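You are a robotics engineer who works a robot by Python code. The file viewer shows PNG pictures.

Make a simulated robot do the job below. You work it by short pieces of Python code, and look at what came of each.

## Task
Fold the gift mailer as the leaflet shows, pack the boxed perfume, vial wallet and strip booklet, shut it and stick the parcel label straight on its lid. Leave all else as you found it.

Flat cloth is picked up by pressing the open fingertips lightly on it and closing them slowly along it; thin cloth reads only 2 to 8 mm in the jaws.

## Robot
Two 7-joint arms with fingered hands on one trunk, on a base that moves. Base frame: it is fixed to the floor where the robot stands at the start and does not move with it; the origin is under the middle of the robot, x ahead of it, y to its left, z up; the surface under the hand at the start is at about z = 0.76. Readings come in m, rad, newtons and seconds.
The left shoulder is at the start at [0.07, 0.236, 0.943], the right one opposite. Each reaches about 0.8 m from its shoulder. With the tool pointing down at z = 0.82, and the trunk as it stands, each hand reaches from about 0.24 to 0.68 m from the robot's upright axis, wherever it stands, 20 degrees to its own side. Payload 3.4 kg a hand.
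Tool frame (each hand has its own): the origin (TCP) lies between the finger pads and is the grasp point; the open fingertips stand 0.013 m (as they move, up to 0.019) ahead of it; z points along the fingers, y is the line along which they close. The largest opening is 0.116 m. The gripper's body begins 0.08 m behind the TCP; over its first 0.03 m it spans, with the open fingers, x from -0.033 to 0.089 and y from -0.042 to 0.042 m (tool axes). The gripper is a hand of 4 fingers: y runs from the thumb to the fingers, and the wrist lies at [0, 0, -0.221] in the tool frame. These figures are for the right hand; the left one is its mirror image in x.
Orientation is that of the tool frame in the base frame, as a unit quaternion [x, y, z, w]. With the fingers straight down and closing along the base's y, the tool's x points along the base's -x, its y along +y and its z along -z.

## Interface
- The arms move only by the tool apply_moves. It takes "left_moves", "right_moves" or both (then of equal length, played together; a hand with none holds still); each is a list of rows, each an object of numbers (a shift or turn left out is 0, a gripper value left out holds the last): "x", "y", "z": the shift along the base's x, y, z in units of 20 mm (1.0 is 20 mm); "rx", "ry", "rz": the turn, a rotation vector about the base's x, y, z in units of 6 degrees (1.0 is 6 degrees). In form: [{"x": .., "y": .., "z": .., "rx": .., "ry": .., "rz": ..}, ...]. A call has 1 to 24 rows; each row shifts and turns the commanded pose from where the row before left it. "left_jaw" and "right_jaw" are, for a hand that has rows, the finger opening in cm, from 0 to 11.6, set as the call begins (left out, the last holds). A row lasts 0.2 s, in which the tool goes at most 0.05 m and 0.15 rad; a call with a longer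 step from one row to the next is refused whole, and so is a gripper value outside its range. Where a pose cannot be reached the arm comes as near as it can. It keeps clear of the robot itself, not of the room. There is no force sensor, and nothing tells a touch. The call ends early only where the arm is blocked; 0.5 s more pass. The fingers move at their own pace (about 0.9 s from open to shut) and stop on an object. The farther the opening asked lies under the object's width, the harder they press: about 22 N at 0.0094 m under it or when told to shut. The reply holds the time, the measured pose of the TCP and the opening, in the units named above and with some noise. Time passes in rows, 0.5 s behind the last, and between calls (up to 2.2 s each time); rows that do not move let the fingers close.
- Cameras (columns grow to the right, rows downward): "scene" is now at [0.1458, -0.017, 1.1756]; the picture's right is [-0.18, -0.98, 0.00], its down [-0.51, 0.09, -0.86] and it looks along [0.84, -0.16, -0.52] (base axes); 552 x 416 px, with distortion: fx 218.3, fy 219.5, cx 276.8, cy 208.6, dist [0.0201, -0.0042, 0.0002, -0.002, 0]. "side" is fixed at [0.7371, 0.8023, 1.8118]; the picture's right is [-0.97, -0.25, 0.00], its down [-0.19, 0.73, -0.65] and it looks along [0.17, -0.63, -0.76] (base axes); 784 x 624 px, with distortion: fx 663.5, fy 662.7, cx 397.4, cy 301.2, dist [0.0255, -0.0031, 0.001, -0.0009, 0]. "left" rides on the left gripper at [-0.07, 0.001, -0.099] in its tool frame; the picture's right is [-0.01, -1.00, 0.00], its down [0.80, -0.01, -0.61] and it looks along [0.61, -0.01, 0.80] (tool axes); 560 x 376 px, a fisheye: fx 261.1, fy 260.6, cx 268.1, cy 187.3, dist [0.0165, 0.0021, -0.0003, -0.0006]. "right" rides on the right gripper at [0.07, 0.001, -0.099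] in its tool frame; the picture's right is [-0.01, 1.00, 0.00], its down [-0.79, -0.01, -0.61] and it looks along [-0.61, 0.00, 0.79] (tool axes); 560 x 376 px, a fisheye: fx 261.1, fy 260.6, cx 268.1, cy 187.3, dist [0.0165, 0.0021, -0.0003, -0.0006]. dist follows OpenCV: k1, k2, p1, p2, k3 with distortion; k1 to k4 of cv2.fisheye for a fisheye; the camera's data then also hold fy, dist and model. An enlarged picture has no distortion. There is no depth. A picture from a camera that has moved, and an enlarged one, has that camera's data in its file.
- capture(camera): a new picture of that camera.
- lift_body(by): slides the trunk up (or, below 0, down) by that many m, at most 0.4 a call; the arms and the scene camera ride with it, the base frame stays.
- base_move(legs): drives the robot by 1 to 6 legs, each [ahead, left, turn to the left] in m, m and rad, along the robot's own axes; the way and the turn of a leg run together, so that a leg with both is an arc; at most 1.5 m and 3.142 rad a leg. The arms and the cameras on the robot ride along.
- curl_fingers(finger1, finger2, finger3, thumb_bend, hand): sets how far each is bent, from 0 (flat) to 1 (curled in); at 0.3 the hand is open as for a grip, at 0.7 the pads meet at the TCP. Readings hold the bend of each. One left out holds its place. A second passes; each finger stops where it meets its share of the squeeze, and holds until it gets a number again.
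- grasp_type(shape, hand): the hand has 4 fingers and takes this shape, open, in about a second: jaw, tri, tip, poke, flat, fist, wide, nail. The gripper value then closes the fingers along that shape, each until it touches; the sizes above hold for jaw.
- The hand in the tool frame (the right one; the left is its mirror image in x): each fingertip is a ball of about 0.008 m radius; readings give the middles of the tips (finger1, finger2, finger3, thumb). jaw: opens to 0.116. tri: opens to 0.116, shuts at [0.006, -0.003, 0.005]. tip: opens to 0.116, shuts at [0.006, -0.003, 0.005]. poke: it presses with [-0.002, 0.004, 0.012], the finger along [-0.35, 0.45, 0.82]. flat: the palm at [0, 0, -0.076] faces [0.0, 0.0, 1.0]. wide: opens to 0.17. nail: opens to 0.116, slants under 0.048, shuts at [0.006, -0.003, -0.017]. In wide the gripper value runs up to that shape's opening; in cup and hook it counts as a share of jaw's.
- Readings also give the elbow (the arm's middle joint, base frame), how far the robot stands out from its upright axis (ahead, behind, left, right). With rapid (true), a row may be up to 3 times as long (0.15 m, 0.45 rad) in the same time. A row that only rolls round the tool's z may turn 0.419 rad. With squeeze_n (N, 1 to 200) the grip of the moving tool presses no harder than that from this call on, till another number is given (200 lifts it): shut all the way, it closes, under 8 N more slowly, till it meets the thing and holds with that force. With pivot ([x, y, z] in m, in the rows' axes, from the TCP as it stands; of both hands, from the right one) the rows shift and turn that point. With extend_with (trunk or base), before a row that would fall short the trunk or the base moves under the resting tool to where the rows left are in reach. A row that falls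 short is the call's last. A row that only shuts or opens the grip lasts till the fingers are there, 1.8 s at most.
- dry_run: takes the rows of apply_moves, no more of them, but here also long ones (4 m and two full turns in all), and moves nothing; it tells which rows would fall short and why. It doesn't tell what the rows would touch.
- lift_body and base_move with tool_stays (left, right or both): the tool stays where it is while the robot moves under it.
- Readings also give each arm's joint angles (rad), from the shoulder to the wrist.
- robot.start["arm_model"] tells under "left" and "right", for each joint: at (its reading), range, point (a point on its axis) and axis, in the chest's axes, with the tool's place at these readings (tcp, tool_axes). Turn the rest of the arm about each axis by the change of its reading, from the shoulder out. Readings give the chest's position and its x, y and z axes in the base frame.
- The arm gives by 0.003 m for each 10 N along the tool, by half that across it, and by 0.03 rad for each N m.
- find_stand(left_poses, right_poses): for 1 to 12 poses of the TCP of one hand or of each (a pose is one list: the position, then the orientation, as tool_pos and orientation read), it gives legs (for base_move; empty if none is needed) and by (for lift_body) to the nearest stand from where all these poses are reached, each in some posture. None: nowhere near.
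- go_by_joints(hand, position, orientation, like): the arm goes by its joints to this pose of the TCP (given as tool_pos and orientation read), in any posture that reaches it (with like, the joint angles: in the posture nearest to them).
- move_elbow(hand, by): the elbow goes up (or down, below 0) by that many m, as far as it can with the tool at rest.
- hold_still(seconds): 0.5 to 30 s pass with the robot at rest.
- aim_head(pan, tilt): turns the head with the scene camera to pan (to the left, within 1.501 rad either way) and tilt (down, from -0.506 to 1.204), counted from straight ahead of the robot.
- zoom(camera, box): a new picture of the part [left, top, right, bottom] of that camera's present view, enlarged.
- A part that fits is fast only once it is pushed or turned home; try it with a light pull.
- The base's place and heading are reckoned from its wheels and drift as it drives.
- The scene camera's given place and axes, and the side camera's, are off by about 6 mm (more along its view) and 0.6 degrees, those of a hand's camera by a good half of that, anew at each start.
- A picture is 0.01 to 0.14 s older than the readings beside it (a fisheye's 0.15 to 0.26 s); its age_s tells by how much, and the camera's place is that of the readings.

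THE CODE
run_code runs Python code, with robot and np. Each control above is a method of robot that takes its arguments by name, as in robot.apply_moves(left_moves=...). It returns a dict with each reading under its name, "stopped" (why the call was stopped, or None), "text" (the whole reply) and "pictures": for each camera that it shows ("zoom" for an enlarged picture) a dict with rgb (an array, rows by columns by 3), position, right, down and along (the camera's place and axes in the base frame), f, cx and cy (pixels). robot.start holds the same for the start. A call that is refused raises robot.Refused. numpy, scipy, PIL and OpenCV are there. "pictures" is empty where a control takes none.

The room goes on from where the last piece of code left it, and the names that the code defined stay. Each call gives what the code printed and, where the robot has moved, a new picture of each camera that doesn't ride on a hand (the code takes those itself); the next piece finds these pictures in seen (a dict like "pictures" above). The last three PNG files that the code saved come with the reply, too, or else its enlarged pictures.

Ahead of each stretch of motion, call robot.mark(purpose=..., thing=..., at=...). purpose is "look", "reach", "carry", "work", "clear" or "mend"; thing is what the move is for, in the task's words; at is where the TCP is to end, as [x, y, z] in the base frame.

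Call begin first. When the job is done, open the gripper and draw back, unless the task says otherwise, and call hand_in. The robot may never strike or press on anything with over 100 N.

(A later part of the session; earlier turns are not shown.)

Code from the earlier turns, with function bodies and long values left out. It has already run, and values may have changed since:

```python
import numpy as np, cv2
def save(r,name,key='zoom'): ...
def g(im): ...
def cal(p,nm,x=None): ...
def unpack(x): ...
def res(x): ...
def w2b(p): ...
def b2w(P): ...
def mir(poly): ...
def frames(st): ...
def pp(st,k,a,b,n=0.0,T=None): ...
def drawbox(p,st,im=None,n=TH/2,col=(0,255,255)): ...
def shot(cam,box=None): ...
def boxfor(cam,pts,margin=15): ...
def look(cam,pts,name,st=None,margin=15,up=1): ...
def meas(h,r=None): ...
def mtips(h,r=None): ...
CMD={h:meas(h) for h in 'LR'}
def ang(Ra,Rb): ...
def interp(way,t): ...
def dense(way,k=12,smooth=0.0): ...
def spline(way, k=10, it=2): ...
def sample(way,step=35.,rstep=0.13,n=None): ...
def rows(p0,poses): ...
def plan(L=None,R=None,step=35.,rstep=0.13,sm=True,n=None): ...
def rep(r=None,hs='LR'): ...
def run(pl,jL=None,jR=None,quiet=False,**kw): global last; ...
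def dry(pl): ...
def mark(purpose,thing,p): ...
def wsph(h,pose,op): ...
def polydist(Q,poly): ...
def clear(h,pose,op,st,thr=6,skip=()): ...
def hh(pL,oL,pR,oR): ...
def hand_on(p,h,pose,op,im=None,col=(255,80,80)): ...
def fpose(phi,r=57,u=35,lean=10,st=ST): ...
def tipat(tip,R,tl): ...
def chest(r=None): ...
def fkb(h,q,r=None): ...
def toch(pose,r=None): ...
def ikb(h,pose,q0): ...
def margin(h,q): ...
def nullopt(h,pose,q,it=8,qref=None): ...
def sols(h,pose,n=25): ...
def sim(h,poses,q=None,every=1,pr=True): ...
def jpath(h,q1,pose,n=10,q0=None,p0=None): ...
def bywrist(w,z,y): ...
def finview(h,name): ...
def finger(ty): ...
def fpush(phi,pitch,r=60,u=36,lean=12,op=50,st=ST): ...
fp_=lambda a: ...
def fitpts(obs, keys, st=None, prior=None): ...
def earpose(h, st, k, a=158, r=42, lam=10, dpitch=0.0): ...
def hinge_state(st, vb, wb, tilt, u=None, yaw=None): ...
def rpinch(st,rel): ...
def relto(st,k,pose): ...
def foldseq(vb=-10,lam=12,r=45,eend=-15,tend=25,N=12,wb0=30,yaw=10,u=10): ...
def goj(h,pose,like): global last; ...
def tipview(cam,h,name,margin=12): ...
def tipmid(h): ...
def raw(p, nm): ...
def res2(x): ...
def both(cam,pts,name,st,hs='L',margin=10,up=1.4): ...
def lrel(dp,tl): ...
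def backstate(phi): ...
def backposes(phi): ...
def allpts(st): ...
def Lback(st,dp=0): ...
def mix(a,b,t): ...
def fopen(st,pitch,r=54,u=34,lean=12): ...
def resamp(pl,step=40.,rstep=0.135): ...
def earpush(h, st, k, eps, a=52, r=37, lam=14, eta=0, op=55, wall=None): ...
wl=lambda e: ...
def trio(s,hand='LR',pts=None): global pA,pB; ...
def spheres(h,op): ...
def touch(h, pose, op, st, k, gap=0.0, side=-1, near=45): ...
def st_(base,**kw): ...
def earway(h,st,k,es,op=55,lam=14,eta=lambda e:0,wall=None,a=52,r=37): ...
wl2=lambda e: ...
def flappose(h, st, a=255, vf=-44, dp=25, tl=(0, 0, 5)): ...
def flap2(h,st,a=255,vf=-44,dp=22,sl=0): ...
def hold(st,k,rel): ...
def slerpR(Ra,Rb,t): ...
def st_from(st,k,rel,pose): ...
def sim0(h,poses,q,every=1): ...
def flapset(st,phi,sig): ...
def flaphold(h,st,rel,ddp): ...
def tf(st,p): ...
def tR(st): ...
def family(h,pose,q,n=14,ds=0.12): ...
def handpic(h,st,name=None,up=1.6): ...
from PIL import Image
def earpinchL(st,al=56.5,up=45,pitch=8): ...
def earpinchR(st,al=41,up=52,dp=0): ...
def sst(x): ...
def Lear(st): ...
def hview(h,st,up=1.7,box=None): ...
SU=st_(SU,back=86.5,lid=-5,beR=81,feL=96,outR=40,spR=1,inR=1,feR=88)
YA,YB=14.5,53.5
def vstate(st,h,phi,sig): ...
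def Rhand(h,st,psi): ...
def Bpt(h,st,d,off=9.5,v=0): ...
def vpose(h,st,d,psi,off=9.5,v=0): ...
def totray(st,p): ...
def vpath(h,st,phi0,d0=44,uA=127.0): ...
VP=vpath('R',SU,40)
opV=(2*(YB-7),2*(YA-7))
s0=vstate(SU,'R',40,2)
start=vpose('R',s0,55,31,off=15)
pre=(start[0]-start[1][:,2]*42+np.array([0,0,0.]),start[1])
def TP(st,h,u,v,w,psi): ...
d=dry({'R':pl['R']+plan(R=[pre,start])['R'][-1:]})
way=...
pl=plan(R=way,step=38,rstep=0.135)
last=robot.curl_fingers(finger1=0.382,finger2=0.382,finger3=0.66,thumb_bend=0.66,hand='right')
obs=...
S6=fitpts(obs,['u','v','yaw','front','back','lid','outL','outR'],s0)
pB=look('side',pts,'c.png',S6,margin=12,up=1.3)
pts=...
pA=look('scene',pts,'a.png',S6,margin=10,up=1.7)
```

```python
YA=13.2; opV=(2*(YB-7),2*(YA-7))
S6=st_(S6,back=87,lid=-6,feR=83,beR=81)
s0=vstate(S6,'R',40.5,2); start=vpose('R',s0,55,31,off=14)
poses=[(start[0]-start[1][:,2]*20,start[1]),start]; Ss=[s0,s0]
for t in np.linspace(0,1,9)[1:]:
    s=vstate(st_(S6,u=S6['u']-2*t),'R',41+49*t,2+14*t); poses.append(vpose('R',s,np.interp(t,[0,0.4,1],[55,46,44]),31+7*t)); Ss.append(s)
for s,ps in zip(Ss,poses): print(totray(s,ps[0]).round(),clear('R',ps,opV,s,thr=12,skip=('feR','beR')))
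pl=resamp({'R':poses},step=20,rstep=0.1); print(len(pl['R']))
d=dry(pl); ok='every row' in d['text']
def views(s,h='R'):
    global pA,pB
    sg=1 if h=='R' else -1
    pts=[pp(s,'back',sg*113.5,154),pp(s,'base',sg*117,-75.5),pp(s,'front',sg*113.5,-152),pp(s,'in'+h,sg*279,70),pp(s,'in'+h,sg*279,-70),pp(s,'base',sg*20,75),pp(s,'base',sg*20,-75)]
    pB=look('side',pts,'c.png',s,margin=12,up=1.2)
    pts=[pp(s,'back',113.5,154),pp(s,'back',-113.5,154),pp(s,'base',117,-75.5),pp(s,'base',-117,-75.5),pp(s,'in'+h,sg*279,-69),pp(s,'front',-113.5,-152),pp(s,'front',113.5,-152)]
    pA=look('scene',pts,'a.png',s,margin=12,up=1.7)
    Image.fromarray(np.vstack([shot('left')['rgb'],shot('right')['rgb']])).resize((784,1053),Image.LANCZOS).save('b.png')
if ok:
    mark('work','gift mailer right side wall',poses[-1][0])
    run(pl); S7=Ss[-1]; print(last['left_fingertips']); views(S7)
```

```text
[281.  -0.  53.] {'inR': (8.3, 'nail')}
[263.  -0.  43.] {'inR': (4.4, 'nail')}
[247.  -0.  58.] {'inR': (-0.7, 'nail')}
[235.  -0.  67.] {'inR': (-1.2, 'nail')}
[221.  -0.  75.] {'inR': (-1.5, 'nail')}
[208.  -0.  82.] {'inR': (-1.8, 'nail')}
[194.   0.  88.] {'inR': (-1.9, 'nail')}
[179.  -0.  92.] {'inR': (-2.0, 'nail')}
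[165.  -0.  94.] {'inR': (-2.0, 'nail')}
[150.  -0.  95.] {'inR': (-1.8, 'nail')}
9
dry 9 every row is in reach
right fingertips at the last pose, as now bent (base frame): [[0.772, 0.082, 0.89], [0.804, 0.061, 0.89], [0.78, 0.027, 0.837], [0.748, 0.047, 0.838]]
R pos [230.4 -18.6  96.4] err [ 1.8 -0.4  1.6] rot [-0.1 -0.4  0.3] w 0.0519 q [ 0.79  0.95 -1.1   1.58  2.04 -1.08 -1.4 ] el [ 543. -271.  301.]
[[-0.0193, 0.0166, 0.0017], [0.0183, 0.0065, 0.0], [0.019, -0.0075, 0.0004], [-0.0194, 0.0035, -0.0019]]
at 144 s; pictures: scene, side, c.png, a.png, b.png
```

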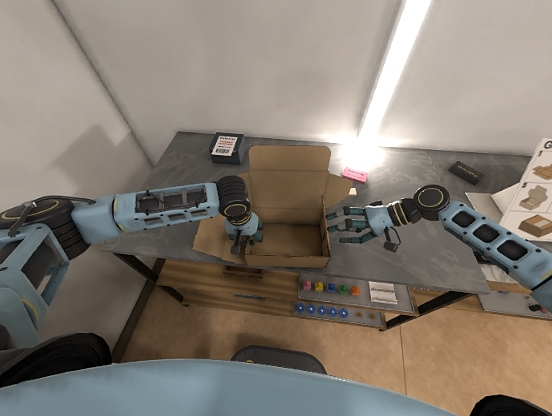

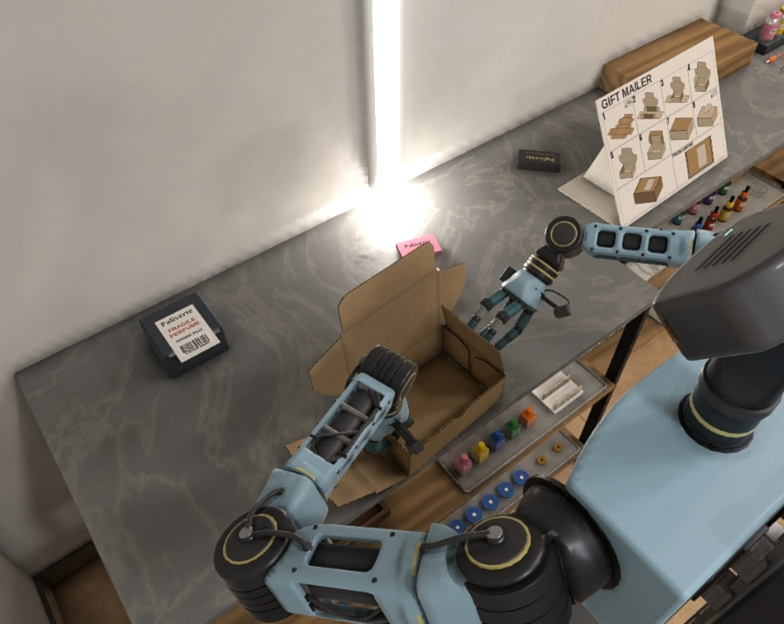

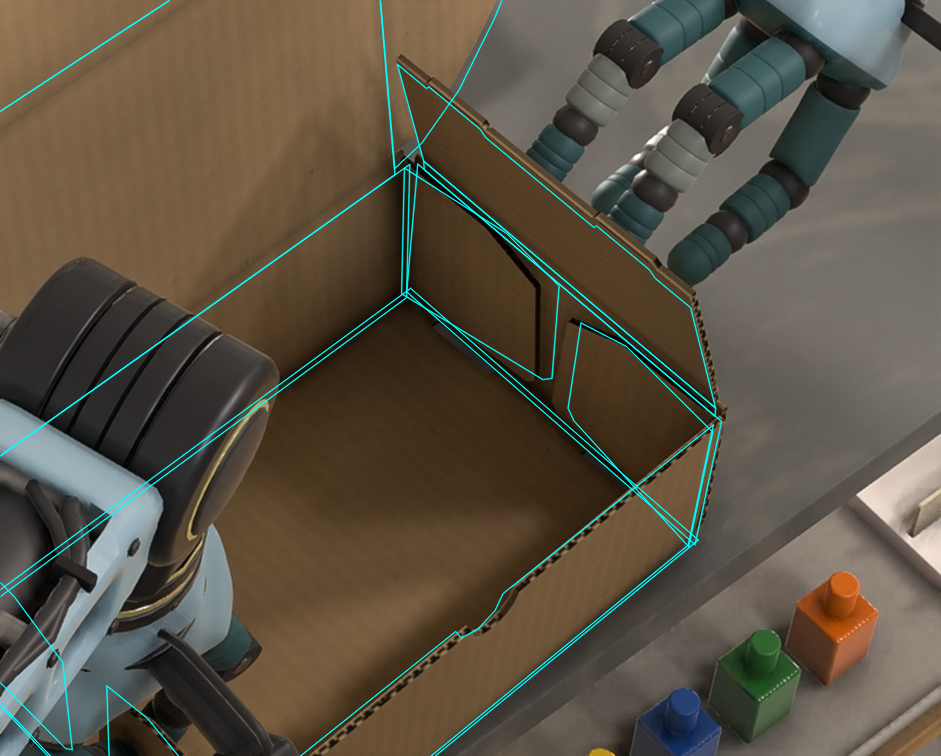

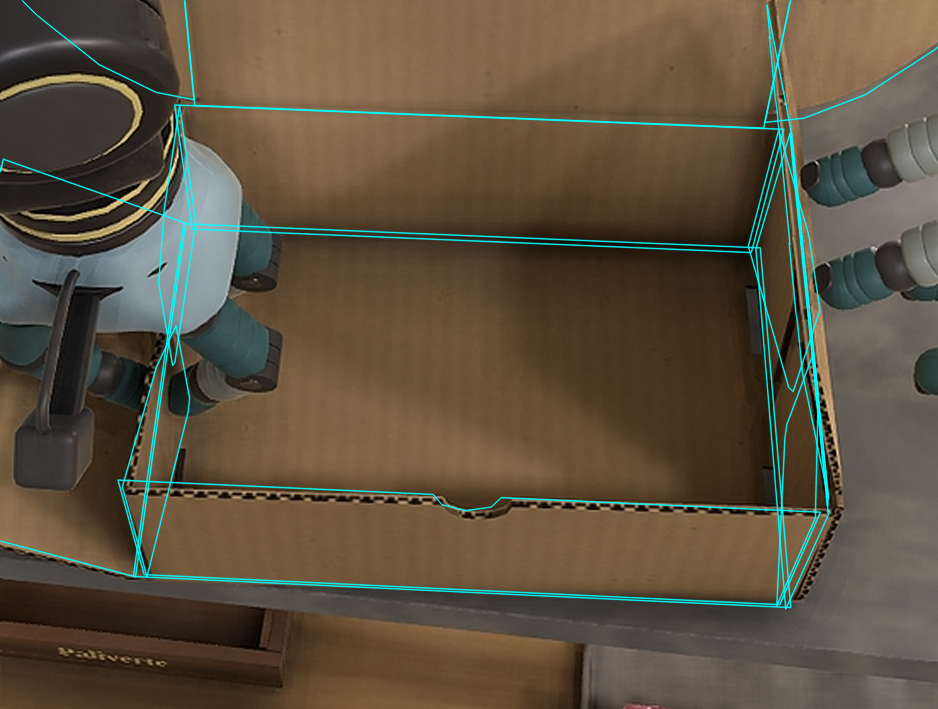

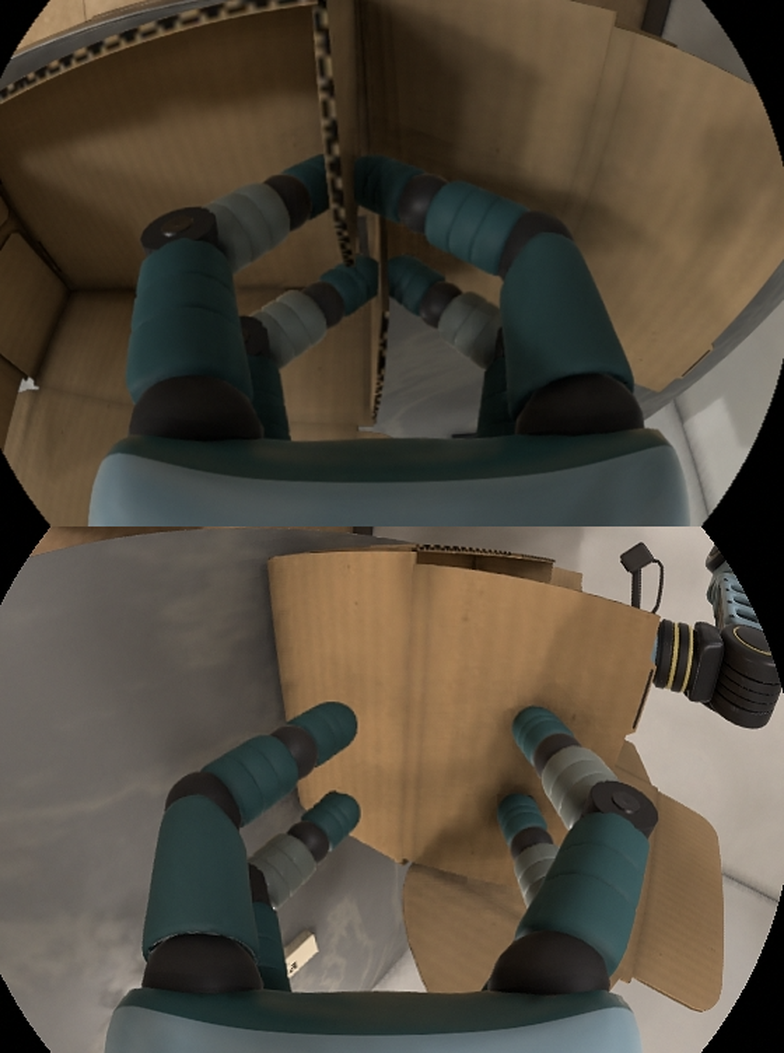

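```python
S7=st_(S7,u=81,feR=90,beR=90)
VP=vpath('R',S7,40,uA=127.5)
seq=[(s,p) for s,p in VP[11:] if 2*s['spR']>22]
k=[i for i,(s,p) in enumerate(seq) if 2*s['spR']>95][0]
pl=resamp({'R':[p for s,p in seq[:k+1]]},step=14,rstep=0.1); print(len(pl['R']),2*seq[k][0]['spR'])
d=dry(pl); ok='every row' in d['text']
if ok:
    run(pl); S8=seq[k][0]; print(last['left_fingertips'],last['right_fingertips']); views(S8)
```

```text
9 96.36
dry 9 every row is in reach
right fingertips at the last pose, as now bent (base frame): [[0.799, 0.122, 0.847], [0.832, 0.103, 0.848], [0.794, 0.047, 0.829], [0.763, 0.068, 0.83]]
R pos [198.  -21.5  83.2] err [ 1.2 -0.9  1.4] rot [ 0.1 -0.2  0.4] w 0.0543 q [ 1.14  0.74 -1.4   1.75  1.4  -1.3  -0.68] el [ 492. -205.  324.]
[[-0.0193, 0.0166, 0.0017], [0.0183, 0.0065, 0.0], [0.019, -0.0075, 0.0004], [-0.0194, 0.0035, -0.0019]] [[0.0188, 0.0557, 0.0044], [-0.0192, 0.0539, 0.005], [-0.0193, -0.013, 0.0045], [0.019, -0.0133, 0.0042]]
at 146 s; pictures: scene, side, c.png, a.png, b.png
```

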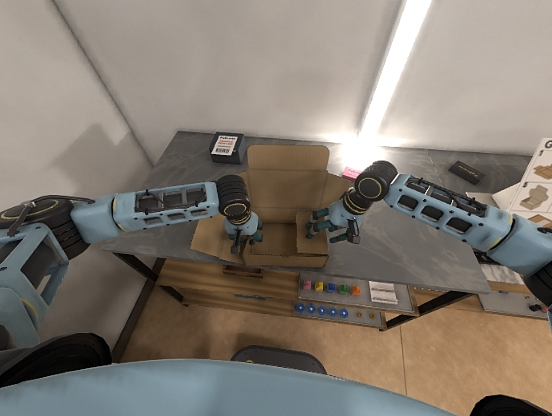

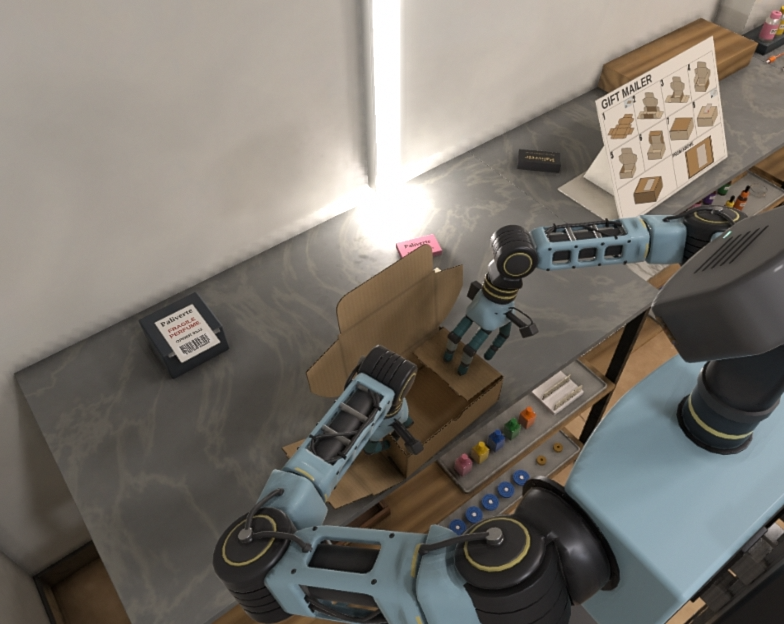

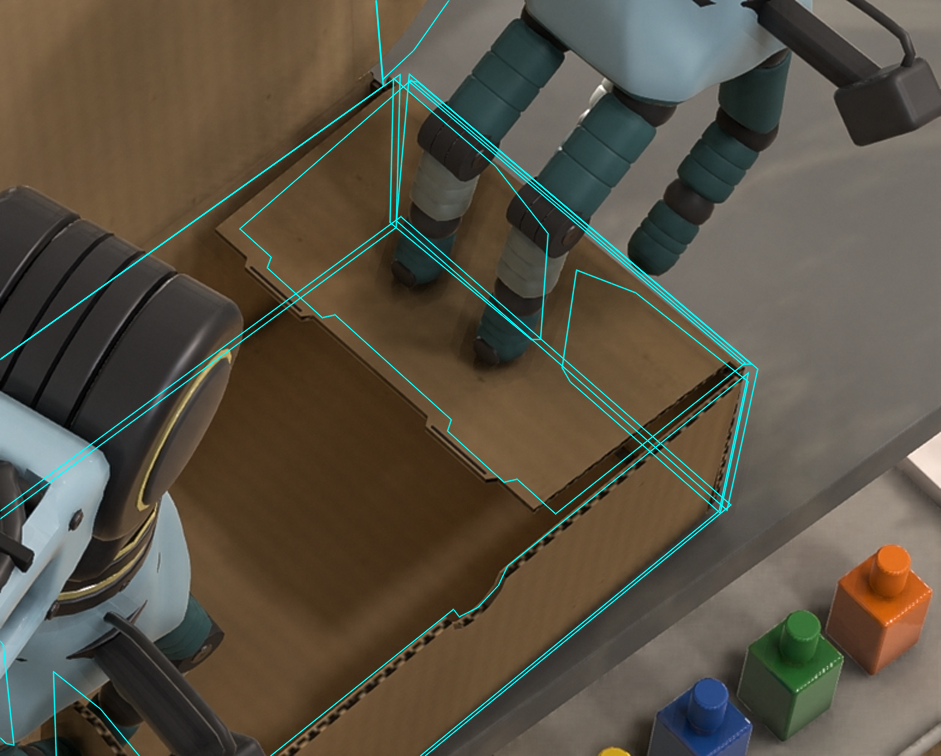

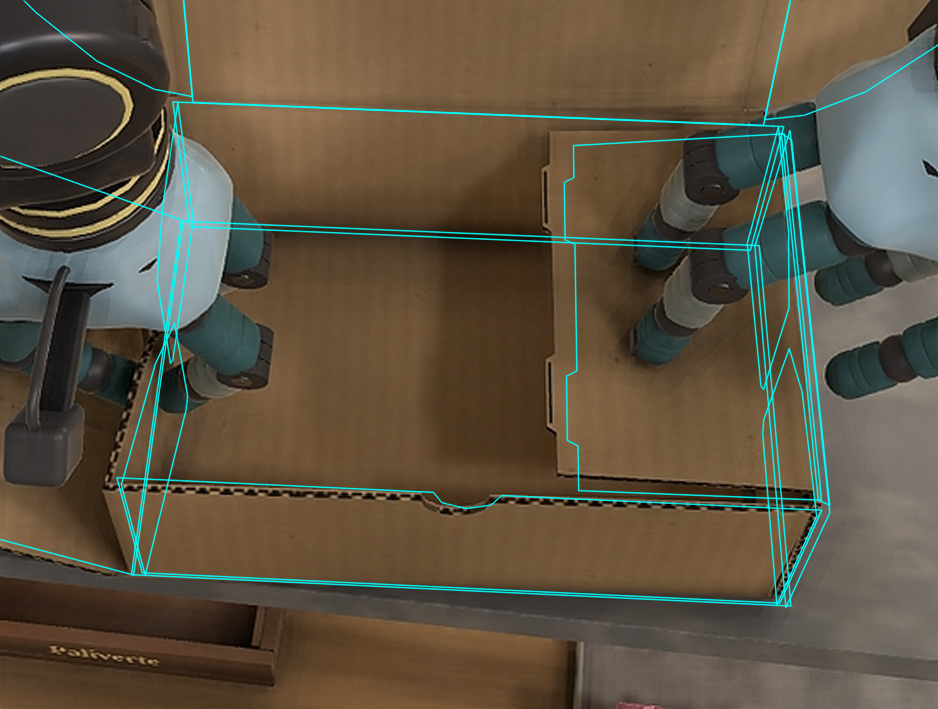

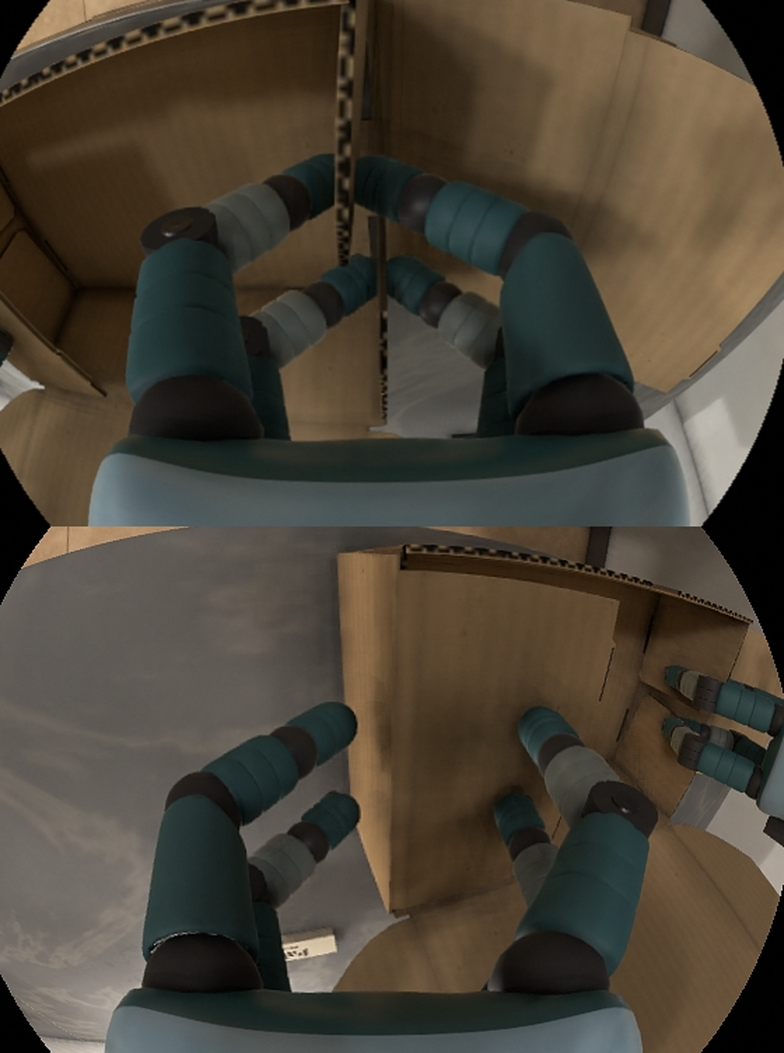

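```python
S8=st_(S8,u=77,v=-28,yaw=4.4)
VP=vpath('R',S8,40,uA=127.0)
seq=[(s,p) for s,p in VP[11:] if 2*s['spR']>103]
pl=resamp({'R':[p for s,p in seq]},step=12,rstep=0.1); print(len(pl['R']))
d=dry(pl); ok='every row' in d['text']
if ok:
    run(pl); S9=seq[-1][0]; print(last['left_fingertips'],last['right_fingertips']); views(S9)
```

```text
4
dry 4 every row is in reach
right fingertips at the last pose, as now bent (base frame): [[0.805, 0.128, 0.8], [0.836, 0.106, 0.8], [0.798, 0.05, 0.798], [0.767, 0.071, 0.799]]
R pos [190.5 -18.5  47.9] err [-0.1  0.8  0.5] rot [-0.1 -0.   0.3] w 0.0511 q [ 1.16  0.56 -1.51  1.64  1.23 -1.41 -0.56] el [ 453. -184.  318.]
[[-0.0193, 0.0166, 0.0017], [0.0183, 0.0065, 0.0], [0.019, -0.0075, 0.0004], [-0.0203, 0.0034, -0.0031]] [[0.0193, 0.0531, 0.0066], [-0.0191, 0.0535, 0.0054], [-0.0193, -0.013, 0.0045], [0.019, -0.0133, 0.0042]]
at 148 s; pictures: scene, side, c.png, a.png, b.png
```

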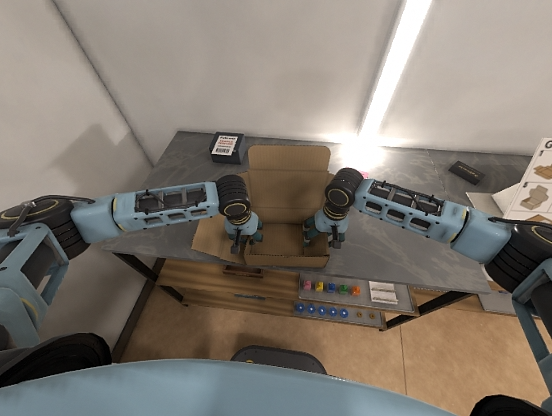

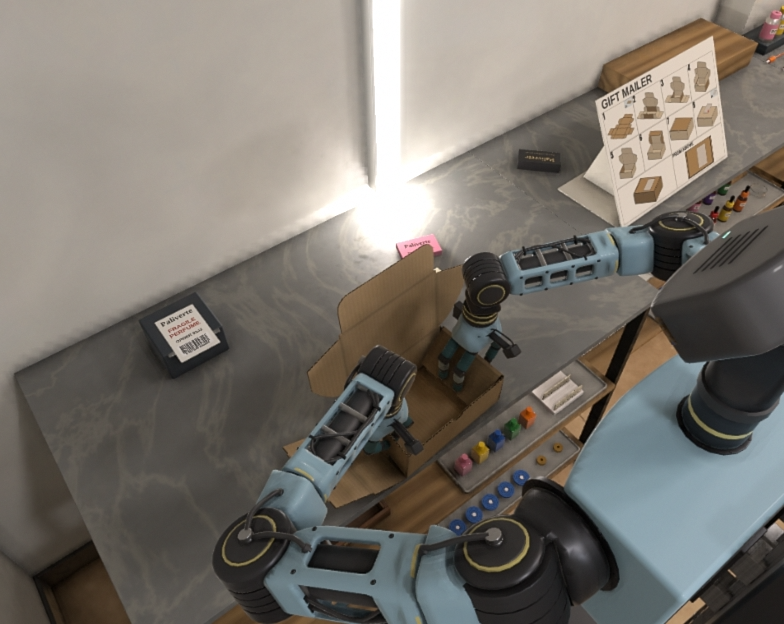

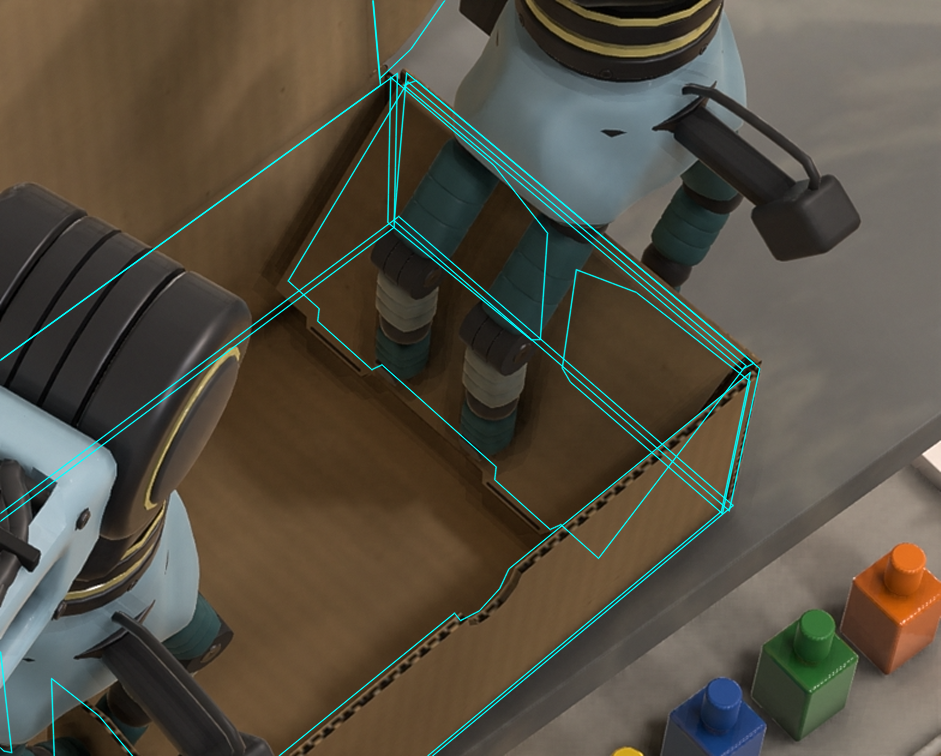

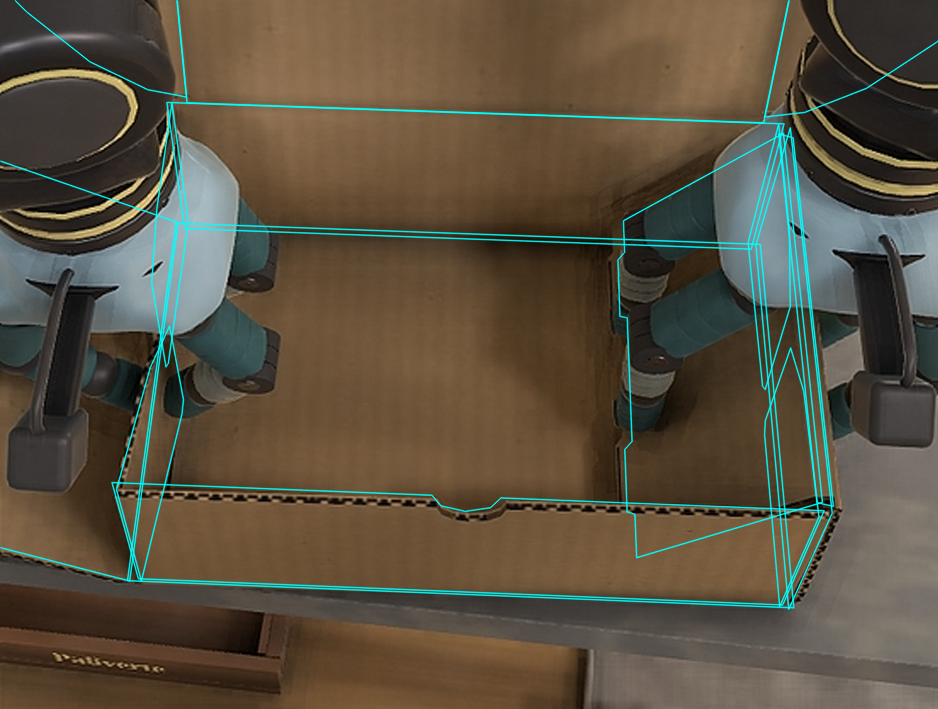

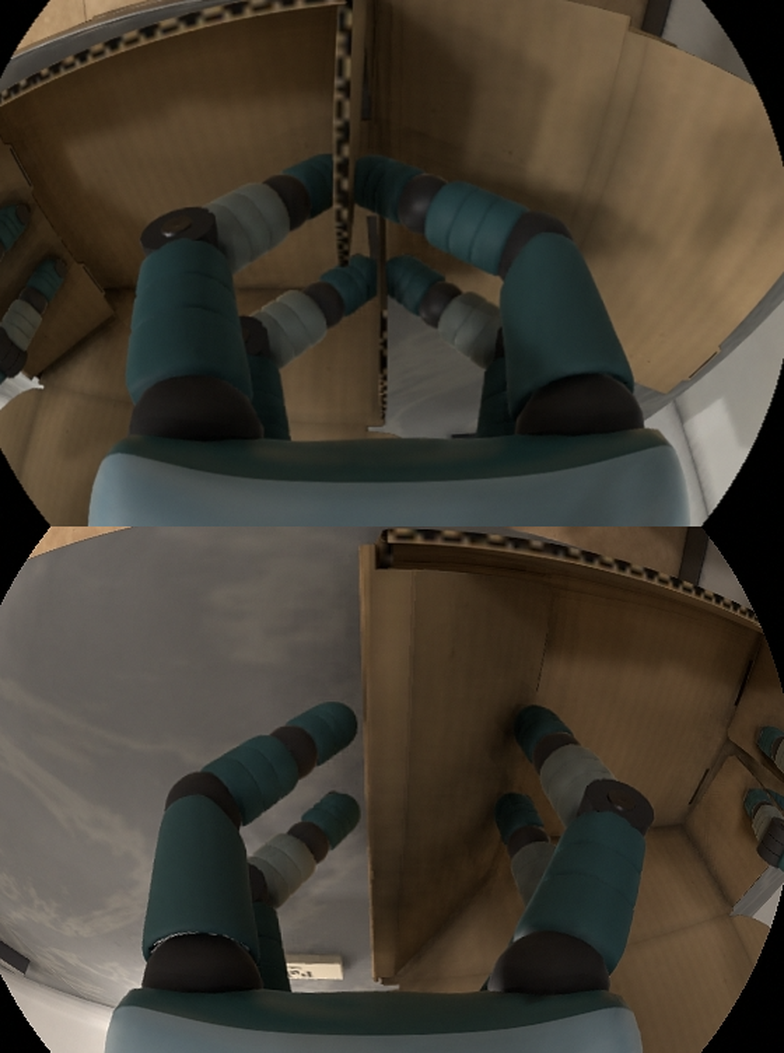

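```python
last=robot.curl_fingers(finger1=0.74,finger2=0.74,hand='right'); rep(hs='R'); print(last['right_bend'],last['right_fingertips'])
S10=vstate(S9,'R',90,180); views(S10)
```

```text
R pos [190.4 -18.6  47.5] err [-0.2  0.7  0.1] rot [-0.1 -0.1  0.2] w 0.0442 q [ 1.16  0.56 -1.51  1.64  1.23 -1.41 -0.56] el [ 451. -181.  319.]
[0.45, 0.45, 0.66, 0.67] [[0.0197, 0.044, 0.0068], [-0.0187, 0.0447, 0.0072], [-0.0193, -0.0156, 0.0038], [0.0176, -0.015, 0.0064]]
at 149 s; pictures: scene, side, c.png, a.png, b.png
```

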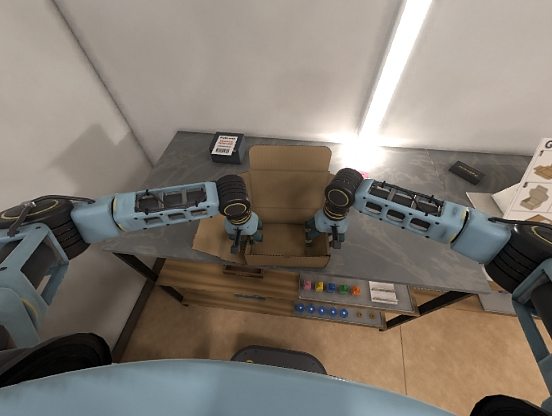

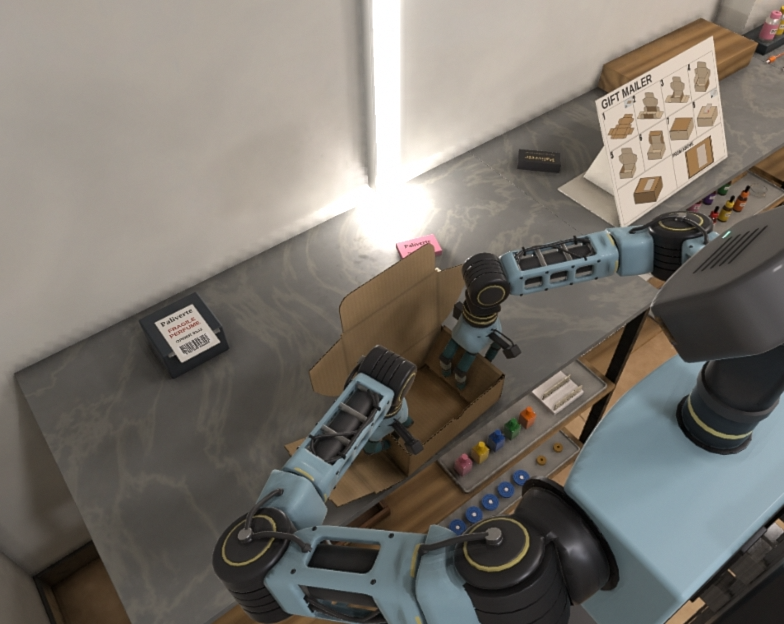

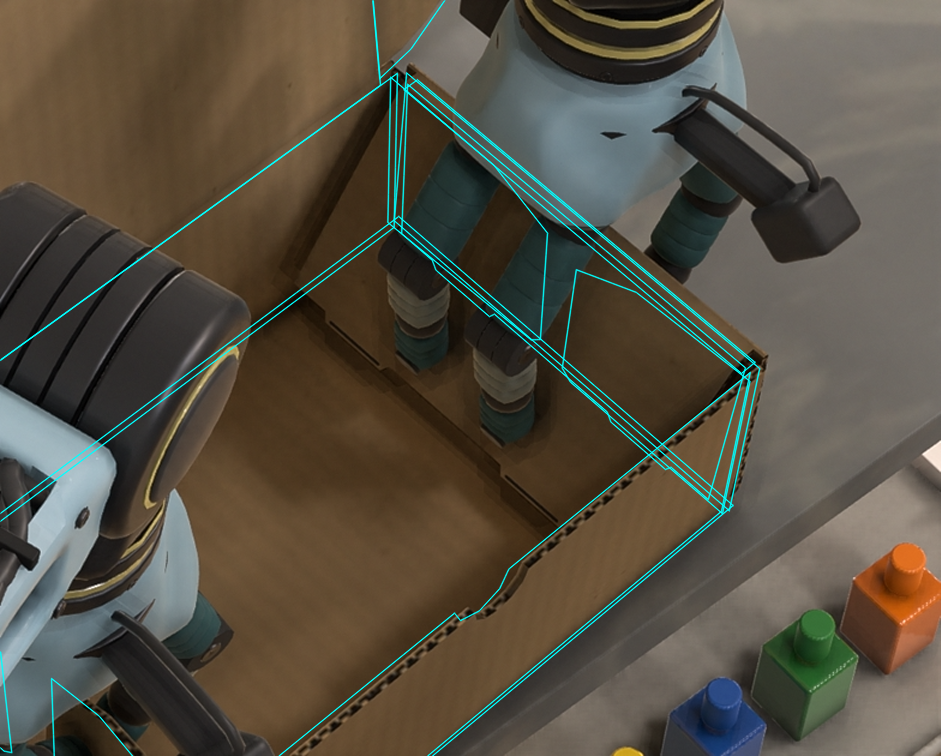

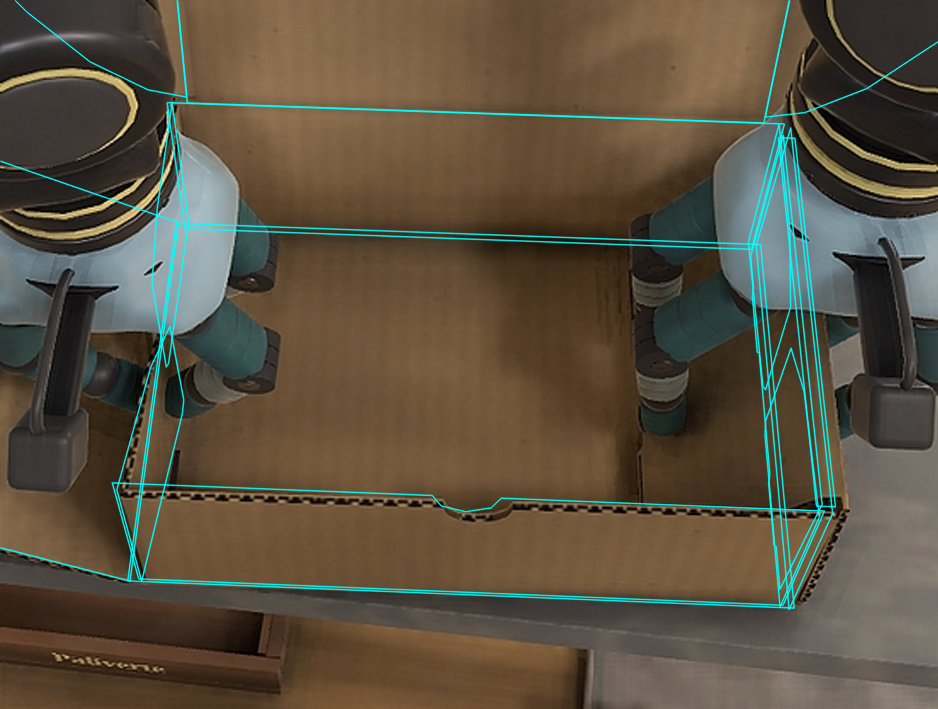

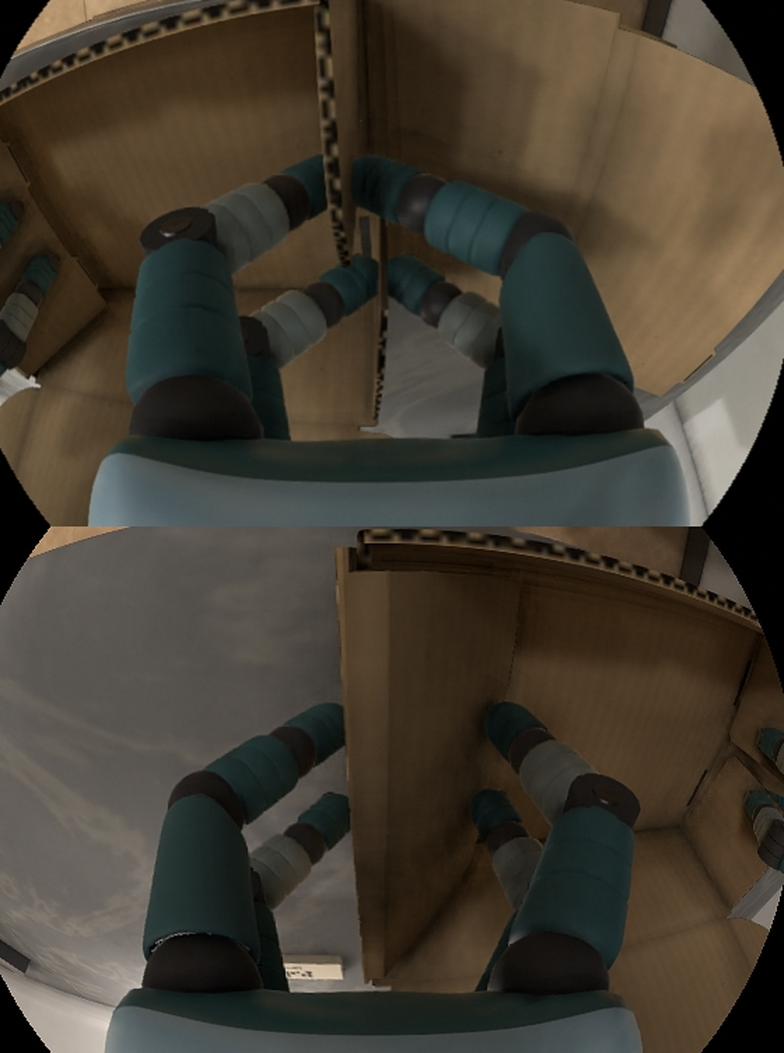

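```python
last=robot.hold_still(seconds=0.5); rep(hs='R'); print(last['right_bend'],last['right_fingertips'])
r=robot.zoom(camera='right',box=[200,0,400,150]); save(r,'a.png')
r=robot.zoom(camera='left',box=[0,60,160,320]); save(r,'b.png')
pts=[pp(S10,'base',117,-75.5),pp(S10,'front',113.5,-152),pp(S10,'front',60,-152),pp(S10,'base',140,-75.5)]
_=look('scene',pts,'c.png',None,margin=6,up=1.5)
```

```text
R pos [191.4 -18.7  45.8] err [ 0.8  0.6 -1.6] rot [-0.1 -0.1  0.2] w 0.0416 q [ 1.16  0.56 -1.51  1.64  1.23 -1.41 -0.56] el [ 454. -184.  319.]
[0.46, 0.45, 0.66, 0.64] [[0.019, 0.0427, 0.0059], [-0.0181, 0.0436, 0.0073], [-0.0192, -0.0138, 0.0042], [0.02, -0.0136, 0.0029]]
at 150 s; pictures: scene, side, a.png, b.png, c.png
```

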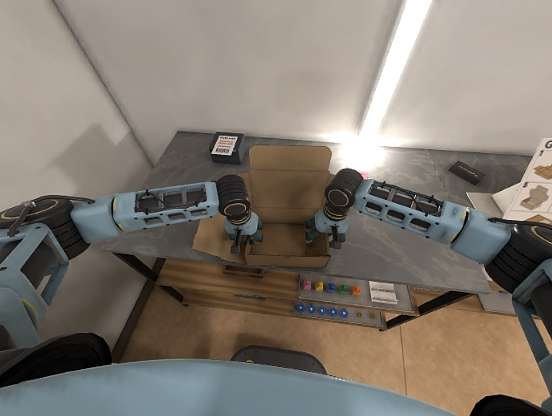

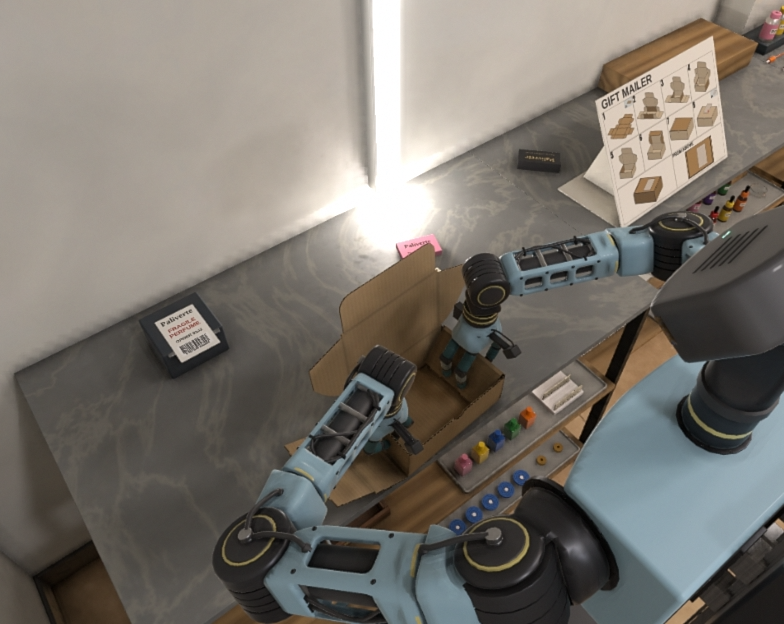

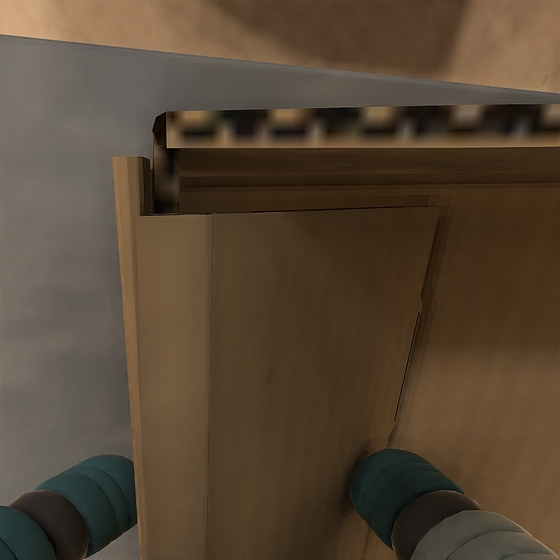

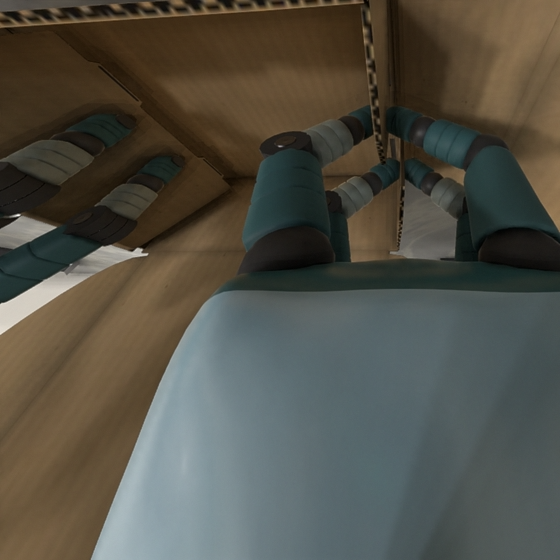

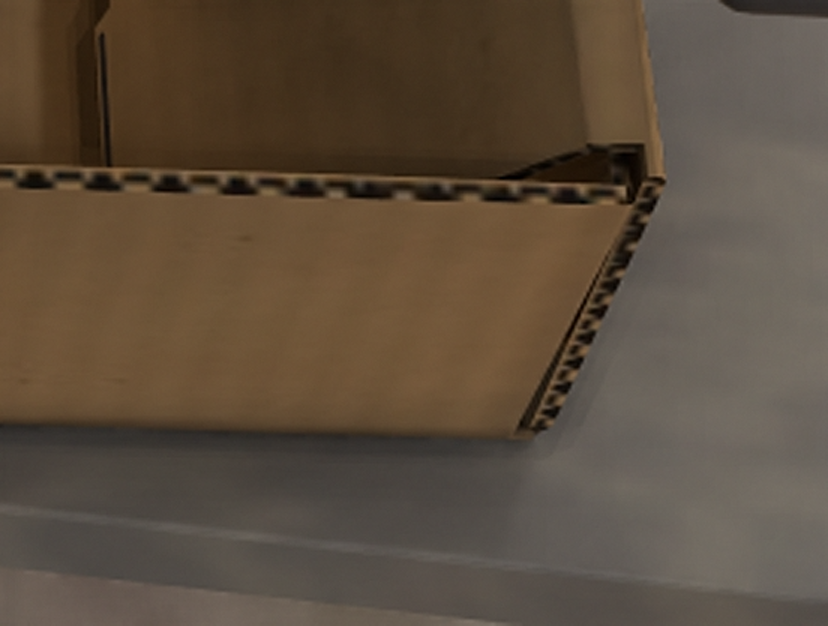

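```python
p,R=CMD['R']
run({'R':[(p+[0,0,-4],R),(p+[0,0,-8],R),(p+[0,0,-8],R)]}); print(last['right_bend'],last['right_fingertips'],last['left_fingertips'])
views(S10)
```

```text
R pos [192.1 -19.5  39. ] err [ 1.5 -0.3 -0.4] rot [-0.2 -0.2  0.3] w 0.0387 q [ 1.15  0.55 -1.52  1.63  1.22 -1.4  -0.57] el [ 450. -184.  317.]
[0.48, 0.47, 0.66, 0.67] [[0.0193, 0.0408, 0.0067], [-0.0186, 0.0411, 0.0075], [-0.0192, -0.0138, 0.0042], [0.0179, -0.0137, 0.0051]] [[-0.0188, 0.0175, 0.0036], [0.0183, 0.0065, 0.0], [0.019, -0.0075, 0.0004], [-0.0198, 0.0032, -0.0036]]
at 151 s; pictures: scene, side, c.png, a.png, b.png
```

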